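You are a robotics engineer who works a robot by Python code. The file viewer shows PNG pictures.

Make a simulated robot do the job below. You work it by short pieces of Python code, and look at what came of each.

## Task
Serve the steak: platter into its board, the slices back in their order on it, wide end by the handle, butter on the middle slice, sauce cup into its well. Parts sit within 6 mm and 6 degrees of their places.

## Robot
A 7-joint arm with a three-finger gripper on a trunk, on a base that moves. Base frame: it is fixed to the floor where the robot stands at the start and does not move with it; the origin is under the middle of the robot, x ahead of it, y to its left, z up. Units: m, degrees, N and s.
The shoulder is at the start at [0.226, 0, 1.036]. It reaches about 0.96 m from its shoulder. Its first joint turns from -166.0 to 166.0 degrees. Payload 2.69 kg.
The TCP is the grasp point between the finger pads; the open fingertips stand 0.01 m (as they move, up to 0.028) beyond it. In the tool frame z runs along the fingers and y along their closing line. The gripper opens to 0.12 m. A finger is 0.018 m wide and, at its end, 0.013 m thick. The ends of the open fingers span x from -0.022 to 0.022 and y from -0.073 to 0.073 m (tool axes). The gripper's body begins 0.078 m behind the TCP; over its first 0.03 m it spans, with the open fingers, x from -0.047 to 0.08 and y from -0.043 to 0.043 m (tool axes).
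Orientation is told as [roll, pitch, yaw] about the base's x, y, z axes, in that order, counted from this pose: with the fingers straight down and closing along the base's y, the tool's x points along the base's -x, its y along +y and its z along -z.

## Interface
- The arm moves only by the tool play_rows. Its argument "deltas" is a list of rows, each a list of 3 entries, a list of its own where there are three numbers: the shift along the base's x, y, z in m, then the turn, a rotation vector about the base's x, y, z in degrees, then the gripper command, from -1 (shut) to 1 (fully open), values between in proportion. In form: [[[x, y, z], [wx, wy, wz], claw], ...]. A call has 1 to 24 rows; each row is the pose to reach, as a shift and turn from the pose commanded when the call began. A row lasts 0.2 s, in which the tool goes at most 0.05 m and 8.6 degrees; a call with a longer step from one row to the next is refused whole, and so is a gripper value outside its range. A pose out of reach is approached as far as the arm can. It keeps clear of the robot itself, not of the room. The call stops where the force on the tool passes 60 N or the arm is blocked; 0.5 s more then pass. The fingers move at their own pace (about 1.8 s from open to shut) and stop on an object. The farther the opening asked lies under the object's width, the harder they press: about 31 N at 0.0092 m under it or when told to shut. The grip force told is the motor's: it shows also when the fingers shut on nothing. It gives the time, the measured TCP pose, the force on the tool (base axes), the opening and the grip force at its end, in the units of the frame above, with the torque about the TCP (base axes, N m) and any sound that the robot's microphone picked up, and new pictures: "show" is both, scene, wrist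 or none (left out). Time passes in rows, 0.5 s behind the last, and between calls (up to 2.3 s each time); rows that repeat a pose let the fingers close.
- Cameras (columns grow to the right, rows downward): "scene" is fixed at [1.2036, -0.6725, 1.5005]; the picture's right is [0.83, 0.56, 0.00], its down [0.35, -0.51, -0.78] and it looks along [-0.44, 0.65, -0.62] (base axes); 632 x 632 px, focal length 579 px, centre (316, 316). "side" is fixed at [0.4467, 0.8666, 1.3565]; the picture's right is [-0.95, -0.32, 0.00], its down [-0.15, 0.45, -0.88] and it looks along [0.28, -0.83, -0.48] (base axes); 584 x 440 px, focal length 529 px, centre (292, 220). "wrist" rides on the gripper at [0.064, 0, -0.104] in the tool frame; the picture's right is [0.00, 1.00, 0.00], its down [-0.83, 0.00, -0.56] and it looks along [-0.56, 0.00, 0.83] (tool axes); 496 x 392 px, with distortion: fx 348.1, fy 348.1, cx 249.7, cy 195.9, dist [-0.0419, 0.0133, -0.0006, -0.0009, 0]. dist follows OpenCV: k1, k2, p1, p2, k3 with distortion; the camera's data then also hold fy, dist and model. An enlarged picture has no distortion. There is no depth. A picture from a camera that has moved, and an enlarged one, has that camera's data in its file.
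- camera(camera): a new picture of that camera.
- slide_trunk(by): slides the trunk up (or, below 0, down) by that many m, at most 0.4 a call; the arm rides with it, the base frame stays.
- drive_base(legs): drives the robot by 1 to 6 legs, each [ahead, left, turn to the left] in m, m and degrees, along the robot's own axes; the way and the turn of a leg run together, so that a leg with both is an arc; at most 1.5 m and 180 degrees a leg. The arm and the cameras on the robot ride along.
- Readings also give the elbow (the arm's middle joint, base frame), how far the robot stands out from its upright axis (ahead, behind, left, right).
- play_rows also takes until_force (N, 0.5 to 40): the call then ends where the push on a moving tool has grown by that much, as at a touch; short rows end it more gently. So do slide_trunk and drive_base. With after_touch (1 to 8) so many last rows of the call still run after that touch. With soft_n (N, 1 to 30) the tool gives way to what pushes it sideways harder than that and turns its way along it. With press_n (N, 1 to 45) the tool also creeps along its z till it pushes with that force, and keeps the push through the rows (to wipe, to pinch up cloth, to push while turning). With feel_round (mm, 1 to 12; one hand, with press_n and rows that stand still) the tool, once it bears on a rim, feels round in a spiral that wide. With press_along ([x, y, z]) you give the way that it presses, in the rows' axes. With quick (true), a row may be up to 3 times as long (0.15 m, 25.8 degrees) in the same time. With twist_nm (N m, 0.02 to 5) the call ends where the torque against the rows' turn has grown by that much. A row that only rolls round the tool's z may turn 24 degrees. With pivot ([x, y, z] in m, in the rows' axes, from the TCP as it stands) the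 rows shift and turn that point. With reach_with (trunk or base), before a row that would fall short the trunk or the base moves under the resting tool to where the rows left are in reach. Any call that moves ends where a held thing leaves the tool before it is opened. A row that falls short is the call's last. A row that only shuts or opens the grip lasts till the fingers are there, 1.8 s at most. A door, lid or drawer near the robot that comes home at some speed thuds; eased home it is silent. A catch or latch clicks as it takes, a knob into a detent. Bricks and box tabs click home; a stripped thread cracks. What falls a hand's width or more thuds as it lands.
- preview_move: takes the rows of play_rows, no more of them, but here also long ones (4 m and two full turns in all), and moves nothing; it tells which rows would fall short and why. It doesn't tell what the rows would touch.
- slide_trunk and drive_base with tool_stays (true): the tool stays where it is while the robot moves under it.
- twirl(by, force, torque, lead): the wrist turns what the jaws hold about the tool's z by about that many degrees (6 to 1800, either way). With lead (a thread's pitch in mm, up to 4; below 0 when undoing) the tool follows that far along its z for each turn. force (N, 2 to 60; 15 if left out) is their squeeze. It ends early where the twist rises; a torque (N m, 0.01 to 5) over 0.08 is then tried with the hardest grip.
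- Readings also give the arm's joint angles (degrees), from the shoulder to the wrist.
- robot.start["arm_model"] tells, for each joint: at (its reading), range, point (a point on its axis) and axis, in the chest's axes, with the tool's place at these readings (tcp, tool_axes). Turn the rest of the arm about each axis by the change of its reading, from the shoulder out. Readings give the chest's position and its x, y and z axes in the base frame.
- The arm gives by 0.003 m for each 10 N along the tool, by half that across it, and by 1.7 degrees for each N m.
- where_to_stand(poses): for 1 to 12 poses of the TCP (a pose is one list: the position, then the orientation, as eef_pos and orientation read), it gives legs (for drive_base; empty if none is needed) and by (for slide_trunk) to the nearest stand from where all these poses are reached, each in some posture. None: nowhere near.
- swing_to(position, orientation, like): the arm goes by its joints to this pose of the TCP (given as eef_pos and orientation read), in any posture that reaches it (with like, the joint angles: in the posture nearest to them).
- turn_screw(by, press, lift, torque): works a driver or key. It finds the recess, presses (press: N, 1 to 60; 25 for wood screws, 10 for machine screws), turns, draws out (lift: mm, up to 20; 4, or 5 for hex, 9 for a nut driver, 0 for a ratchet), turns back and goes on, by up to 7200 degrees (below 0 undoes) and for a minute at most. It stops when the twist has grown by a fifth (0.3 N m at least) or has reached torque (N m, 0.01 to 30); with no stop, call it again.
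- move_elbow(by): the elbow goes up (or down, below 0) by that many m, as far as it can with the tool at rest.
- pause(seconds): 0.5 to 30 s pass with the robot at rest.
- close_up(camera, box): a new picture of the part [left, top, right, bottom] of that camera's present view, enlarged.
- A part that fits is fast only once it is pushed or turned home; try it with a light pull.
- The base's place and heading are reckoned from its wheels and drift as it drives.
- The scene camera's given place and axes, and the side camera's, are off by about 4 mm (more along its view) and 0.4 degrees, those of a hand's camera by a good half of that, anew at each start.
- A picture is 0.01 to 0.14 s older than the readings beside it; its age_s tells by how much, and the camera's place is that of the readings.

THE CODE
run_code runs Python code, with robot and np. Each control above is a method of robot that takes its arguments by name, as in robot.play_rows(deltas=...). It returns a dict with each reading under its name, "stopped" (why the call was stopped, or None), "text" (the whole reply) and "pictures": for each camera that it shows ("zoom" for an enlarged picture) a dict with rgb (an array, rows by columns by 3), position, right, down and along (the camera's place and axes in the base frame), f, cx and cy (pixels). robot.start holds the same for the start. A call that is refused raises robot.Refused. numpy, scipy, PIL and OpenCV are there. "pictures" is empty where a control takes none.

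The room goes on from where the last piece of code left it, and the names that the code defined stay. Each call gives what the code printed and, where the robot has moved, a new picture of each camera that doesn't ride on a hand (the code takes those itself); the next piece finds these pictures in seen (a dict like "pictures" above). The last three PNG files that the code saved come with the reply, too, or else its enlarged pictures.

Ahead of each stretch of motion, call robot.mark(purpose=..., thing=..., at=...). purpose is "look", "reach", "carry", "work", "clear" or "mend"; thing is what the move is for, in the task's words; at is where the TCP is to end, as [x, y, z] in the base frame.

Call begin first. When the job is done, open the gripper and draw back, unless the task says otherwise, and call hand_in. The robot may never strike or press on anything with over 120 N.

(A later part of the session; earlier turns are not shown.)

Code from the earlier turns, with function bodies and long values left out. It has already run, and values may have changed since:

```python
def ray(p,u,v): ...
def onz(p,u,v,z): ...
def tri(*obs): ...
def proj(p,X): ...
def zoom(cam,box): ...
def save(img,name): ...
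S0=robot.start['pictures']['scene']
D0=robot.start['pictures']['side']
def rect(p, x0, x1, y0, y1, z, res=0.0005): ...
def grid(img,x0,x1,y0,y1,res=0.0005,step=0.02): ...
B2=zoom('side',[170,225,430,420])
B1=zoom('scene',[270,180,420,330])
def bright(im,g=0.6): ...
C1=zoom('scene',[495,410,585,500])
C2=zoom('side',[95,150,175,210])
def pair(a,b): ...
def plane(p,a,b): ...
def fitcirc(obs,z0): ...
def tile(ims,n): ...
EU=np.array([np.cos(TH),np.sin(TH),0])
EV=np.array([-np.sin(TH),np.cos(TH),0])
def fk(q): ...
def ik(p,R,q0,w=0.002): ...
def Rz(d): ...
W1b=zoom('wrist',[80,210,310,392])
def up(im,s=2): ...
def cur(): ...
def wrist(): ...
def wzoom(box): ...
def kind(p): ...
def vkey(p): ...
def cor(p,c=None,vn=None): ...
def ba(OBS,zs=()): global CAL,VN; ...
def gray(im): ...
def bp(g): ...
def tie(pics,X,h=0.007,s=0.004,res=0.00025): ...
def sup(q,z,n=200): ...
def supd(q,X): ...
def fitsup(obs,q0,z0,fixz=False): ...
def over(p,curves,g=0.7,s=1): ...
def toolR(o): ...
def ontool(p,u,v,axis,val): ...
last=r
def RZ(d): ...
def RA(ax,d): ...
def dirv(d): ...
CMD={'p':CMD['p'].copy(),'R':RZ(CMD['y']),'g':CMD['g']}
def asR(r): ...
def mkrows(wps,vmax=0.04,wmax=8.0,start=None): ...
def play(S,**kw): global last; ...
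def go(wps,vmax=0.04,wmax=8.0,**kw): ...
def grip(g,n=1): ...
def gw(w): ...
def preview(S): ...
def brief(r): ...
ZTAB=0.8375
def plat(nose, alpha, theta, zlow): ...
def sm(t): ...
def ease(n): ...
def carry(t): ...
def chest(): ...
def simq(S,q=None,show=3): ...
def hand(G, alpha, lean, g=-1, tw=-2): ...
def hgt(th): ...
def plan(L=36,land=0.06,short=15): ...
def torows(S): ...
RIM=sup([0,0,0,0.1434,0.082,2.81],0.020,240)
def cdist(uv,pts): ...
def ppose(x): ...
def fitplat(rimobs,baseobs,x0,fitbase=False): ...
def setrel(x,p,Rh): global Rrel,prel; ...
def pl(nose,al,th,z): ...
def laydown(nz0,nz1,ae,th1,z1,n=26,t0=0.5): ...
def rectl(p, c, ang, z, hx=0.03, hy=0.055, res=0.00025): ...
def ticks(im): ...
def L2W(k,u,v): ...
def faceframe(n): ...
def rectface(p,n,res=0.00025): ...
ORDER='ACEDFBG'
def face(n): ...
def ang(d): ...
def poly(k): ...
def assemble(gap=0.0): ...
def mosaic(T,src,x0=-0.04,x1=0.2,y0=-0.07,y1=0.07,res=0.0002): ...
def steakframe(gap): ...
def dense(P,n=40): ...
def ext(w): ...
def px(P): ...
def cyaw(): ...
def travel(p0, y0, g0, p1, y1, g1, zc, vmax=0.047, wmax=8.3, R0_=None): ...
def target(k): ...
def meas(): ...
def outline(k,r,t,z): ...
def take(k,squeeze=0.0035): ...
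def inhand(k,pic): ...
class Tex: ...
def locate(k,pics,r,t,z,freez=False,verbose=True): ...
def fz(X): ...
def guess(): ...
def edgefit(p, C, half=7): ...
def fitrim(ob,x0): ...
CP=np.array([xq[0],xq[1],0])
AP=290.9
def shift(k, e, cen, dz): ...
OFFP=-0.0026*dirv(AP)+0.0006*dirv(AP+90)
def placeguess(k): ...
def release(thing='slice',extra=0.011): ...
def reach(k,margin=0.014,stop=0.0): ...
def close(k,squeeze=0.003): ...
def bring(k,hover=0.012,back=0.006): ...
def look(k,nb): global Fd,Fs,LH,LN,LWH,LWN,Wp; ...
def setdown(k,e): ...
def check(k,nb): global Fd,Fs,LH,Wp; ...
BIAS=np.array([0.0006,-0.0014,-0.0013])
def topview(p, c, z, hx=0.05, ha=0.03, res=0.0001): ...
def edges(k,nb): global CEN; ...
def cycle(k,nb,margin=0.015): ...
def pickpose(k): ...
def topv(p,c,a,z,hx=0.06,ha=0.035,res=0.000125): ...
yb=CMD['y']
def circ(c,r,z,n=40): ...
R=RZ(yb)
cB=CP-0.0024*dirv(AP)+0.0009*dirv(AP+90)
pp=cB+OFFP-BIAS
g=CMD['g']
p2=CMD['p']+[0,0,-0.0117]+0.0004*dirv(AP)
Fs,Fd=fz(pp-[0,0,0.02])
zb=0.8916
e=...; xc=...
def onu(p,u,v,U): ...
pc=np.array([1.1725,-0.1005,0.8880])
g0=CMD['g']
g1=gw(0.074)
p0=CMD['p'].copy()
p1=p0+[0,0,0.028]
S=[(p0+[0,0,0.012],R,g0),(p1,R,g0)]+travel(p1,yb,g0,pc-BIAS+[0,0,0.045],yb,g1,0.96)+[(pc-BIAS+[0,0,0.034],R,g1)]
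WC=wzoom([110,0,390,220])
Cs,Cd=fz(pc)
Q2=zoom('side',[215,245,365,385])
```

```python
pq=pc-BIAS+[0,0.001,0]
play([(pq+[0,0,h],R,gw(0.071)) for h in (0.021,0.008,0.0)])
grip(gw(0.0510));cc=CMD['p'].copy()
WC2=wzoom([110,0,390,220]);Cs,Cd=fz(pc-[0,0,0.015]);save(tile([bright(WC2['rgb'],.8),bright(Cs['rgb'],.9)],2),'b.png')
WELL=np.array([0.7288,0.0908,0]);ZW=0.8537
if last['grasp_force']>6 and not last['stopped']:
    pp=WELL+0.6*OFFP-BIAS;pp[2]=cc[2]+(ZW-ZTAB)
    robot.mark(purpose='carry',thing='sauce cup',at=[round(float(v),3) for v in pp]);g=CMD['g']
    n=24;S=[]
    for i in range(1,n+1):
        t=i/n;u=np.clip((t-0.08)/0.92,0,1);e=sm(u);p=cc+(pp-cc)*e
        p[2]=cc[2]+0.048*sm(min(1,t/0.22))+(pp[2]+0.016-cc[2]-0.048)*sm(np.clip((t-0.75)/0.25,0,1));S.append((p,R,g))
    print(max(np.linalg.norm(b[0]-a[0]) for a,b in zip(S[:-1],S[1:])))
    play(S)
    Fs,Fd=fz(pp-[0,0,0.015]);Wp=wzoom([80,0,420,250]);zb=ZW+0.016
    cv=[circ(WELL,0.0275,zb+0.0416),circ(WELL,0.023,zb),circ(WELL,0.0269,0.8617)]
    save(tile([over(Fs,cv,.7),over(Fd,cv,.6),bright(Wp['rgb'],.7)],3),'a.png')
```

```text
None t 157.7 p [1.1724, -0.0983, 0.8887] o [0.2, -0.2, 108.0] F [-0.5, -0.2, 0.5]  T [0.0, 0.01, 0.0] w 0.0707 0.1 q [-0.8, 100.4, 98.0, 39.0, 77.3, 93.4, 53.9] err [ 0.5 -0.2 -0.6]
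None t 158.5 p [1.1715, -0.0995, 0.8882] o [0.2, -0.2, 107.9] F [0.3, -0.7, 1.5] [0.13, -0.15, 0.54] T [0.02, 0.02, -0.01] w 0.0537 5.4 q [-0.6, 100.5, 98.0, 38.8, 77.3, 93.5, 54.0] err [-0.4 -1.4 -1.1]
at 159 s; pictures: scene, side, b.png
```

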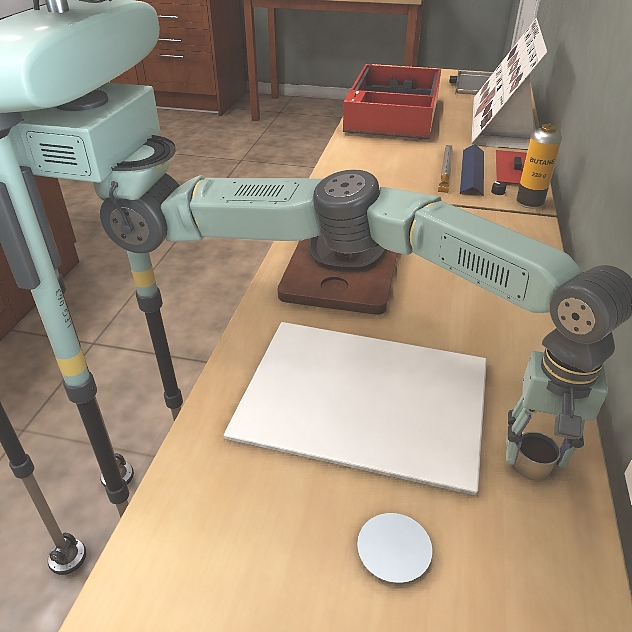

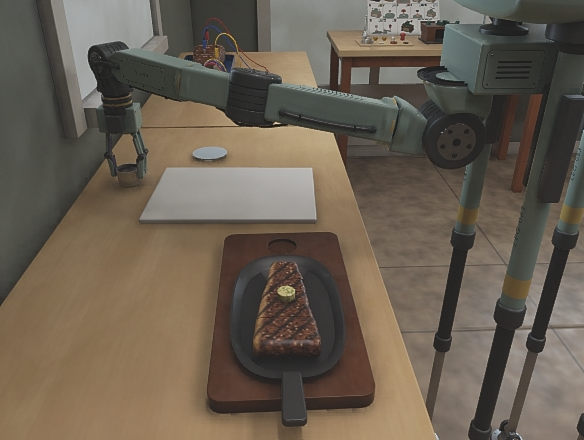

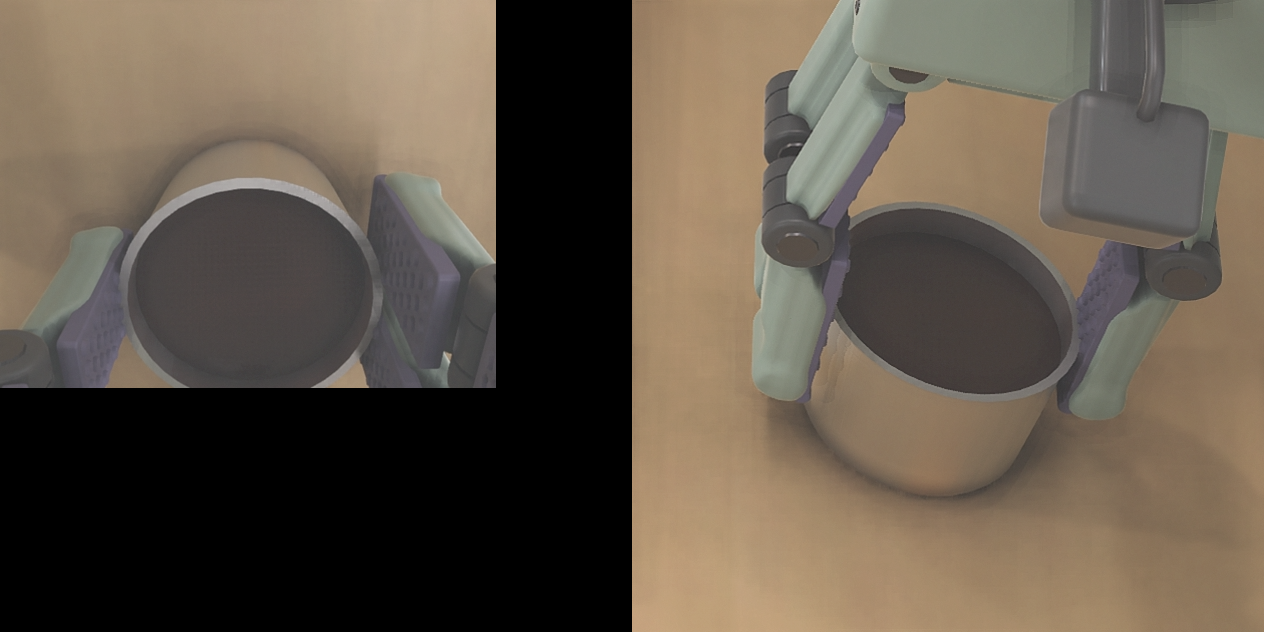

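```python
grip(gw(0.0476))
if last['grasp_force']>8 and not last['stopped']:
    pp=WELL+0.6*OFFP-BIAS;pp[2]=cc[2]+(ZW-ZTAB)
    robot.mark(purpose='carry',thing='sauce cup',at=[round(float(v),3) for v in pp]);g=CMD['g']
    n=24;S=[]
    for i in range(1,n+1):
        t=i/n;u=np.clip((t-0.08)/0.92,0,1);e=sm(u);p=cc+(pp-cc)*e
        p[2]=cc[2]+0.048*sm(min(1,t/0.22))+(pp[2]+0.016-cc[2]-0.048)*sm(np.clip((t-0.78)/0.22,0,1));S.append((p,R,g))
    play(S)
    Fs,Fd=fz(pp-[0,0,0.015]);Wp=wzoom([80,0,420,250]);zb=ZW+0.016
    cv=[circ(WELL,0.0275,zb+0.0416),circ(WELL,0.023,zb),circ(WELL,0.0269,0.8617)]
    save(tile([over(Fs,cv,.7),over(Fd,cv,.6),bright(Wp['rgb'],.7)],3),'a.png')
```

```text
None t 159.1 p [1.1714, -0.0995, 0.8882] o [0.1, -0.2, 107.9] F [0.3, -0.7, 0.0] [-0.21, -0.39, 0.78] T [-0.02, -0.01, -0.01] w 0.0537 13.9 q [-0.7, 100.5, 98.0, 38.8, 77.3, 93.5, 54.0] err [-0.5 -1.4 -1.1]
None t 164.4 p [0.7278, 0.0917, 0.9209] o [0.2, -0.2, 107.9] F [0.2, -0.1, -0.4]  T [0.03, 0.03, 0.03] w 0.0537 14.4 q [-89.1, 102.6, 73.2, 134.1, 69.4, 93.2, 44.3] err [-0.2 -2.1 -0.6]
at 164 s; pictures: scene, side, a.png
```

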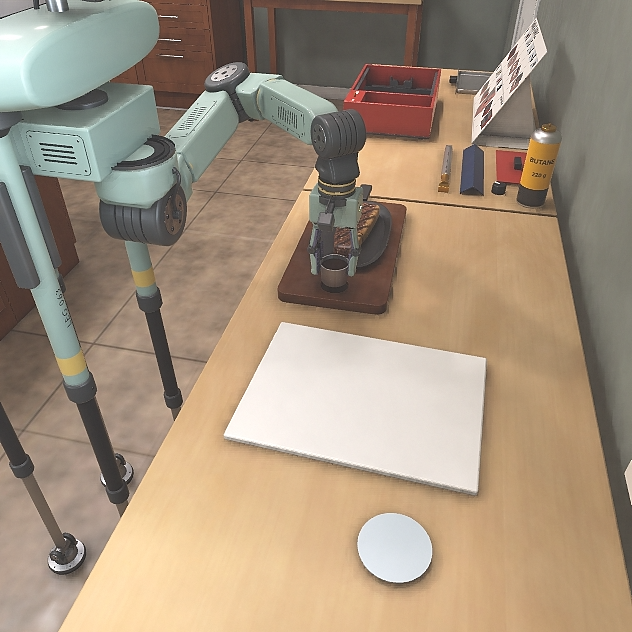

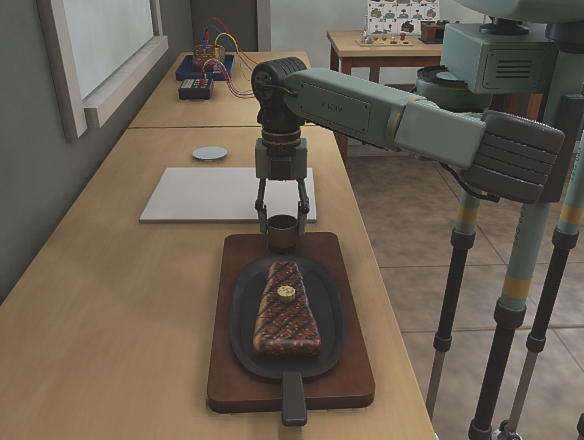

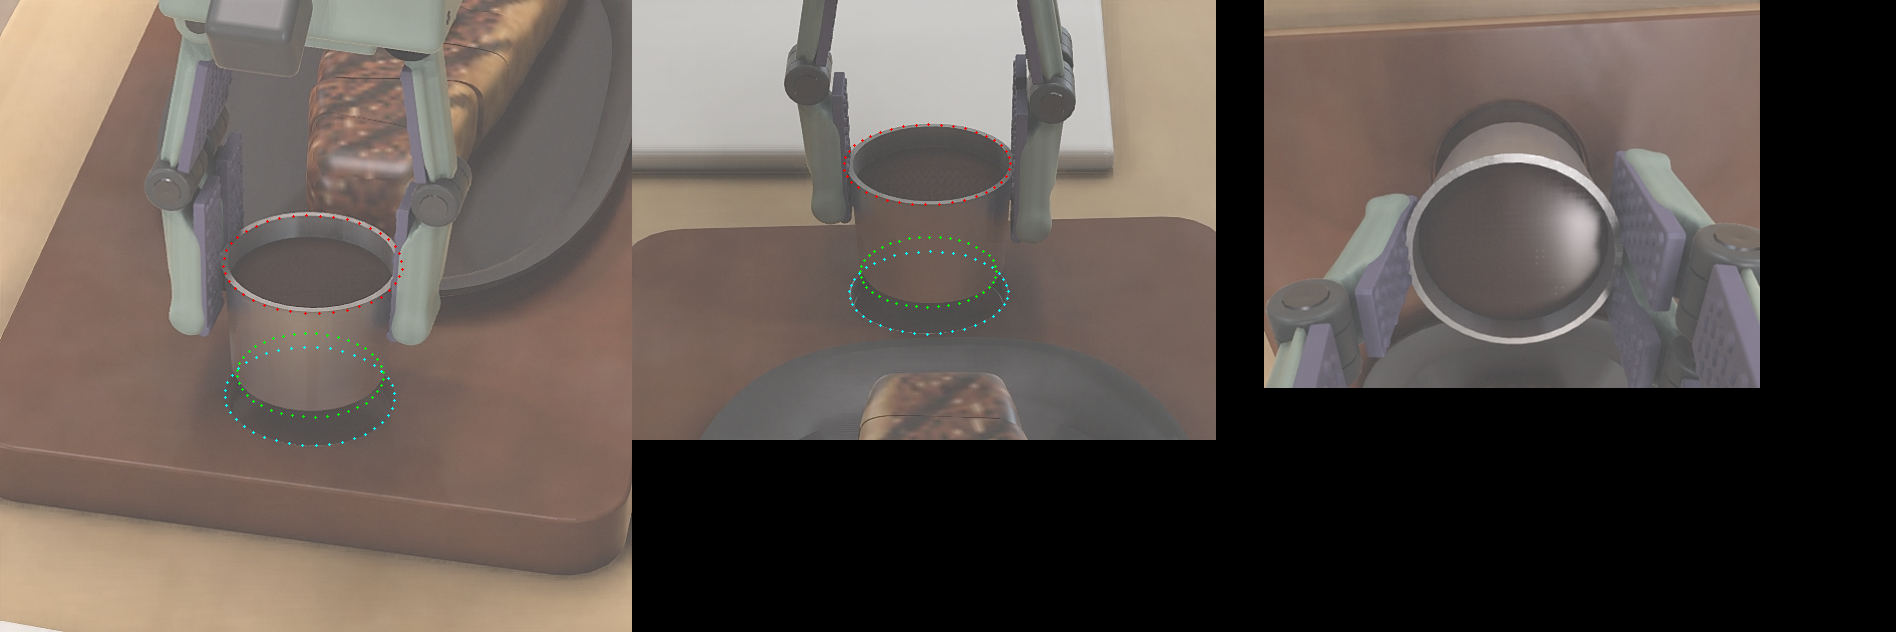

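```python
p2=CMD['p']+[0,0,-0.0166]+0.0005*dirv(AP)
play([(p2+[0,0,h],R,g) for h in (0.011,0.006,0.002,0.0)])
Fs,Fd=fz(pp-[0,0,0.015]);cv=[circ(WELL,0.0275,ZW+0.0416),circ(WELL,0.0269,0.8617)]
save(tile([over(Fs,cv,.7),over(Fd,cv,.6)],2),'a.png')
```

```text
None t 165.4 p [0.7278, 0.0917, 0.9049] o [0.2, -0.2, 107.9] F [-0.4, 0.3, -0.4]  T [0.0, -0.02, -0.01] w 0.0537 15.0 q [-88.9, 101.6, 75.6, 135.0, 71.7, 91.9, 43.8] err [-0.4 -1.6  0. ]
at 165 s; pictures: scene, side, a.png
```

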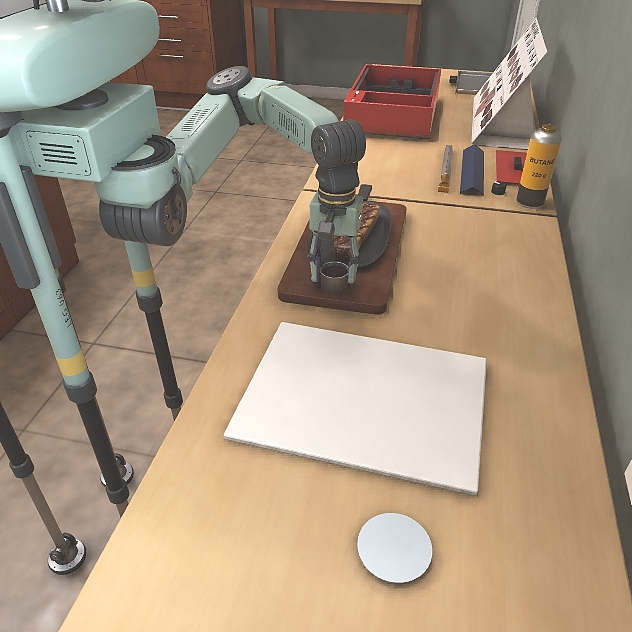

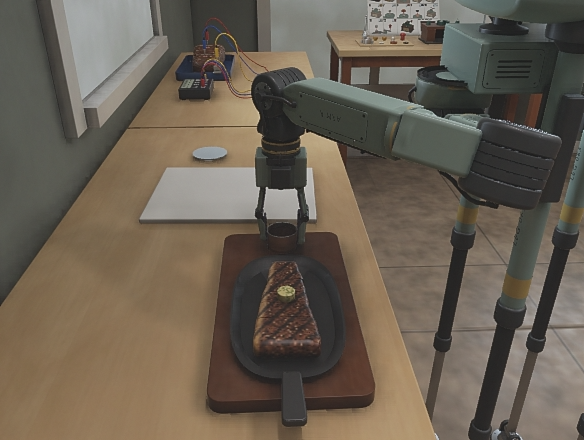

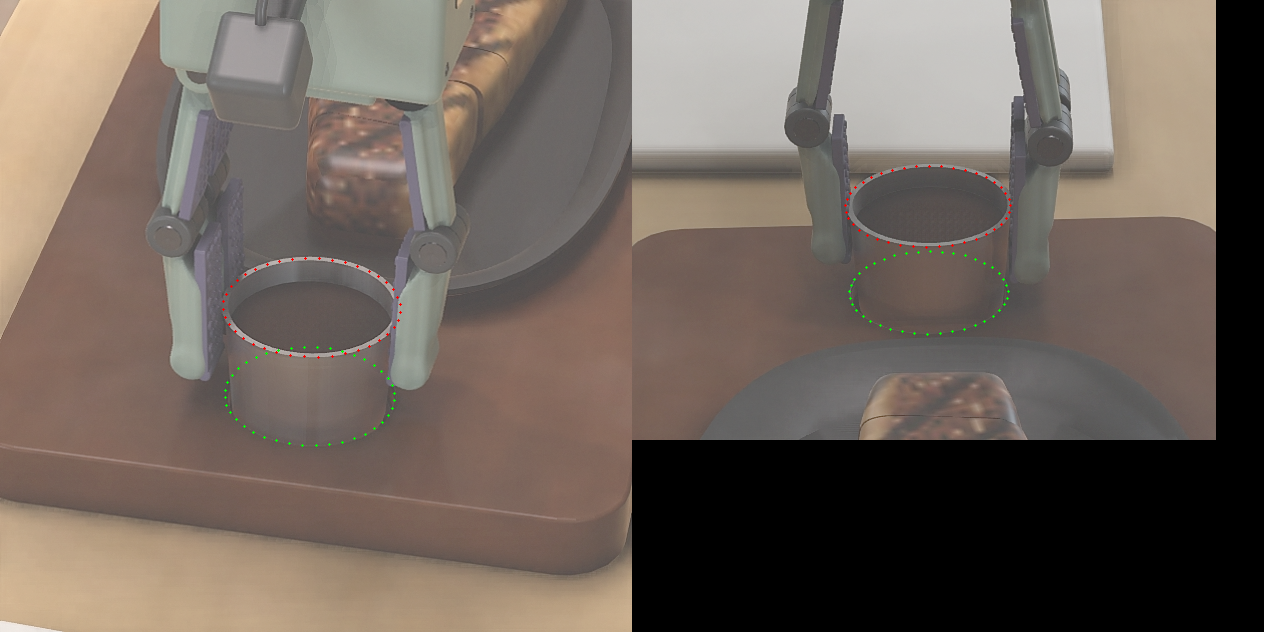

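```python
p0=CMD['p']+[0,0,-0.0008];pe=p0+[0,0,0.125]+0.02*dirv(AP)
play([(p0,R,g)])
robot.mark(purpose='clear',thing='sauce cup',at=[round(float(v),3) for v in pe])
grip(gw(0.072))
play([(p0+[0,0,0.012],R,gw(0.074)),(p0+[0,0,0.04],R,gw(0.085)),(p0+[0,0,0.078]+0.006*dirv(AP),R,gw(0.10)),(p0+[0,0,0.11]+0.015*dirv(AP),R,1),(pe,R,1)])
WF=wzoom([110,30,390,392]);Q2=zoom('side',[205,215,375,395]);Q1=zoom('scene',[280,180,410,310])
for k in ORDER:
    if k!='D': locate(k,[Q2],*target(k),0.8917)
Cr=(CP+[0,0,0.8527]+RZ(AP).apply(RIM*[1.008,1.003,1]))[::3]
cv=[Cr,circ(WELL,0.0275,ZW+0.0416),circ(cB,0.0129,0.9032)]
save(tile([over(Q1,cv,.8),over(Q2,cv,.6)],2),'a.png');save(up(bright(WF['rgb'],.7)),'b.png')
```

```text
None t 165.7 p [0.7277, 0.0917, 0.9049] o [0.1, -0.2, 107.9] F [-0.1, -0.4, -0.1]  T [-0.01, 0.01, -0.01] w 0.0537 14.4 q [-88.9, 101.6, 75.6, 135.1, 71.7, 91.9, 43.8] err [-0.5 -1.6  0.8]
None t 166.6 p [0.7298, 0.0916, 0.903] o [0.1, -0.2, 107.9] F [0.0, -0.9, -0.5] [0.01, 0.47, 0.19] T [0.0, 0.01, 0.01] w 0.0718 0.0 q [-88.9, 101.6, 75.8, 135.1, 71.9, 91.8, 43.8] err [ 1.6 -1.7 -1.1]
None t 168.0 p [0.7359, 0.0724, 1.0287] o [0.2, -0.2, 108.2] F [0.1, -0.4, -0.2]  T [0.01, -0.02, -0.02] w 0.1203 0.0 q [-86.4, 111.2, 59.7, 125.3, 54.8, 100.4, 43.5] err [ 0.6 -2.2 -0.4]
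A ['d'] score [0.91] z 0.8917 guess off [ 1.3  1.1 -2.6] | from its place (along,fat,deg) [-0.6  1.6 -2.6]
C ['d'] score [0.77] z 0.8917 guess off [ 1.4  1.6 -1.6] | from its place (along,fat,deg) [-1.   1.9 -1.6]
E ['d'] score [0.97] z 0.8917 guess off [-1.2  0.8 -2.4] | from its place (along,fat,deg) [-1.1 -0.8 -2.4]
F ['d'] score [0.41] z 0.8917 guess off [ 0.3 -0.2 -0.4] | from its place (along,fat,deg) [ 0.3  0.2 -0.4]
B ['d'] score [0.98] z 0.8917 guess off [ 1.1 -0.2 -0.7] | from its place (along,fat,deg) [ 0.6  1.  -0.7]
G ['d'] score [0.98] z 0.8917 guess off [ 0.3 -0.2  1. ] | from its place (along,fat,deg) [0.3 0.2 1. ]
at 168 s; pictures: scene, side, a.png, b.png
```

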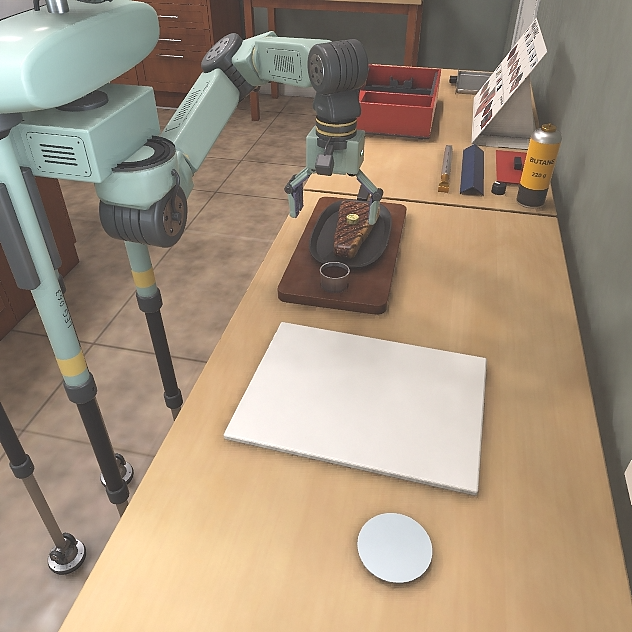

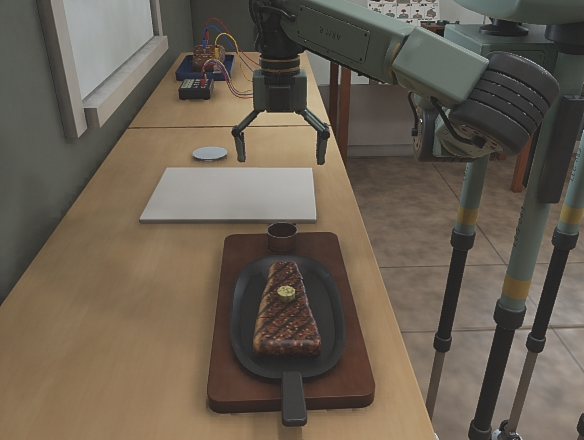

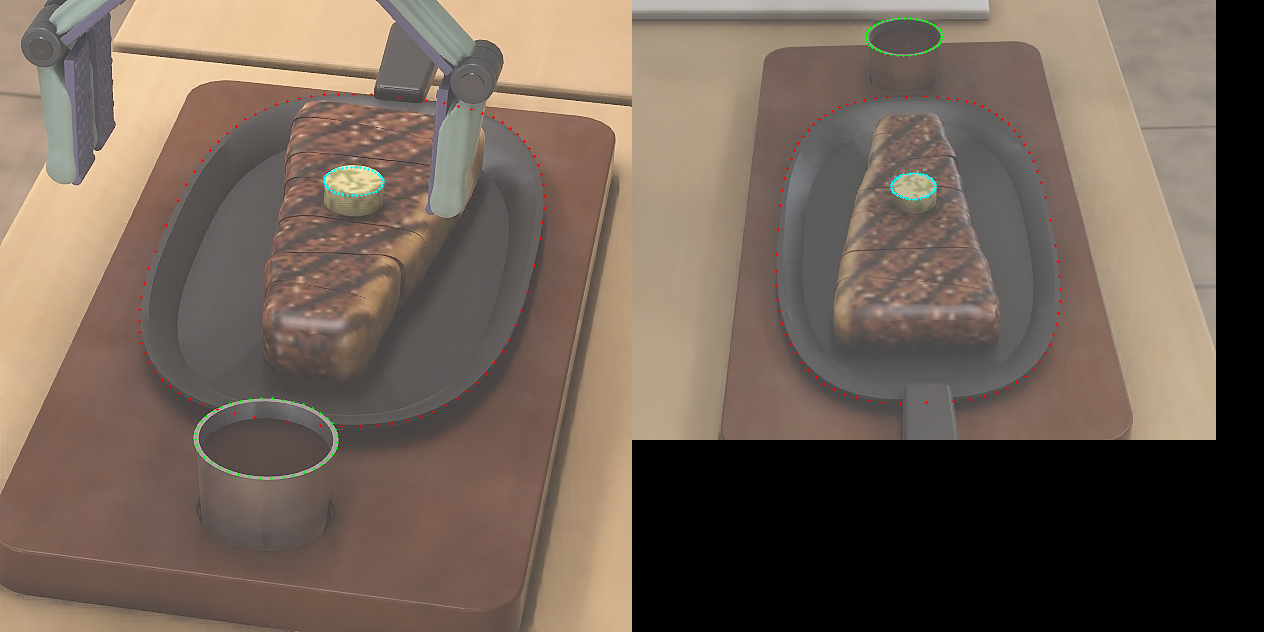

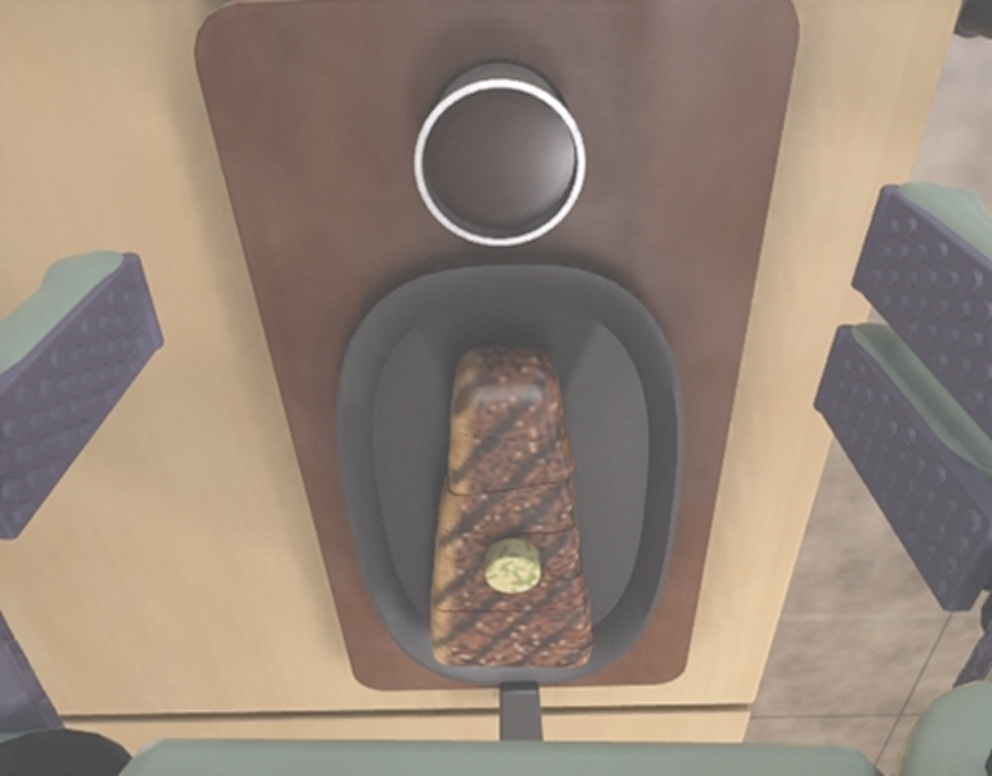

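Request:
hand_in()

```text
Handed in.
```

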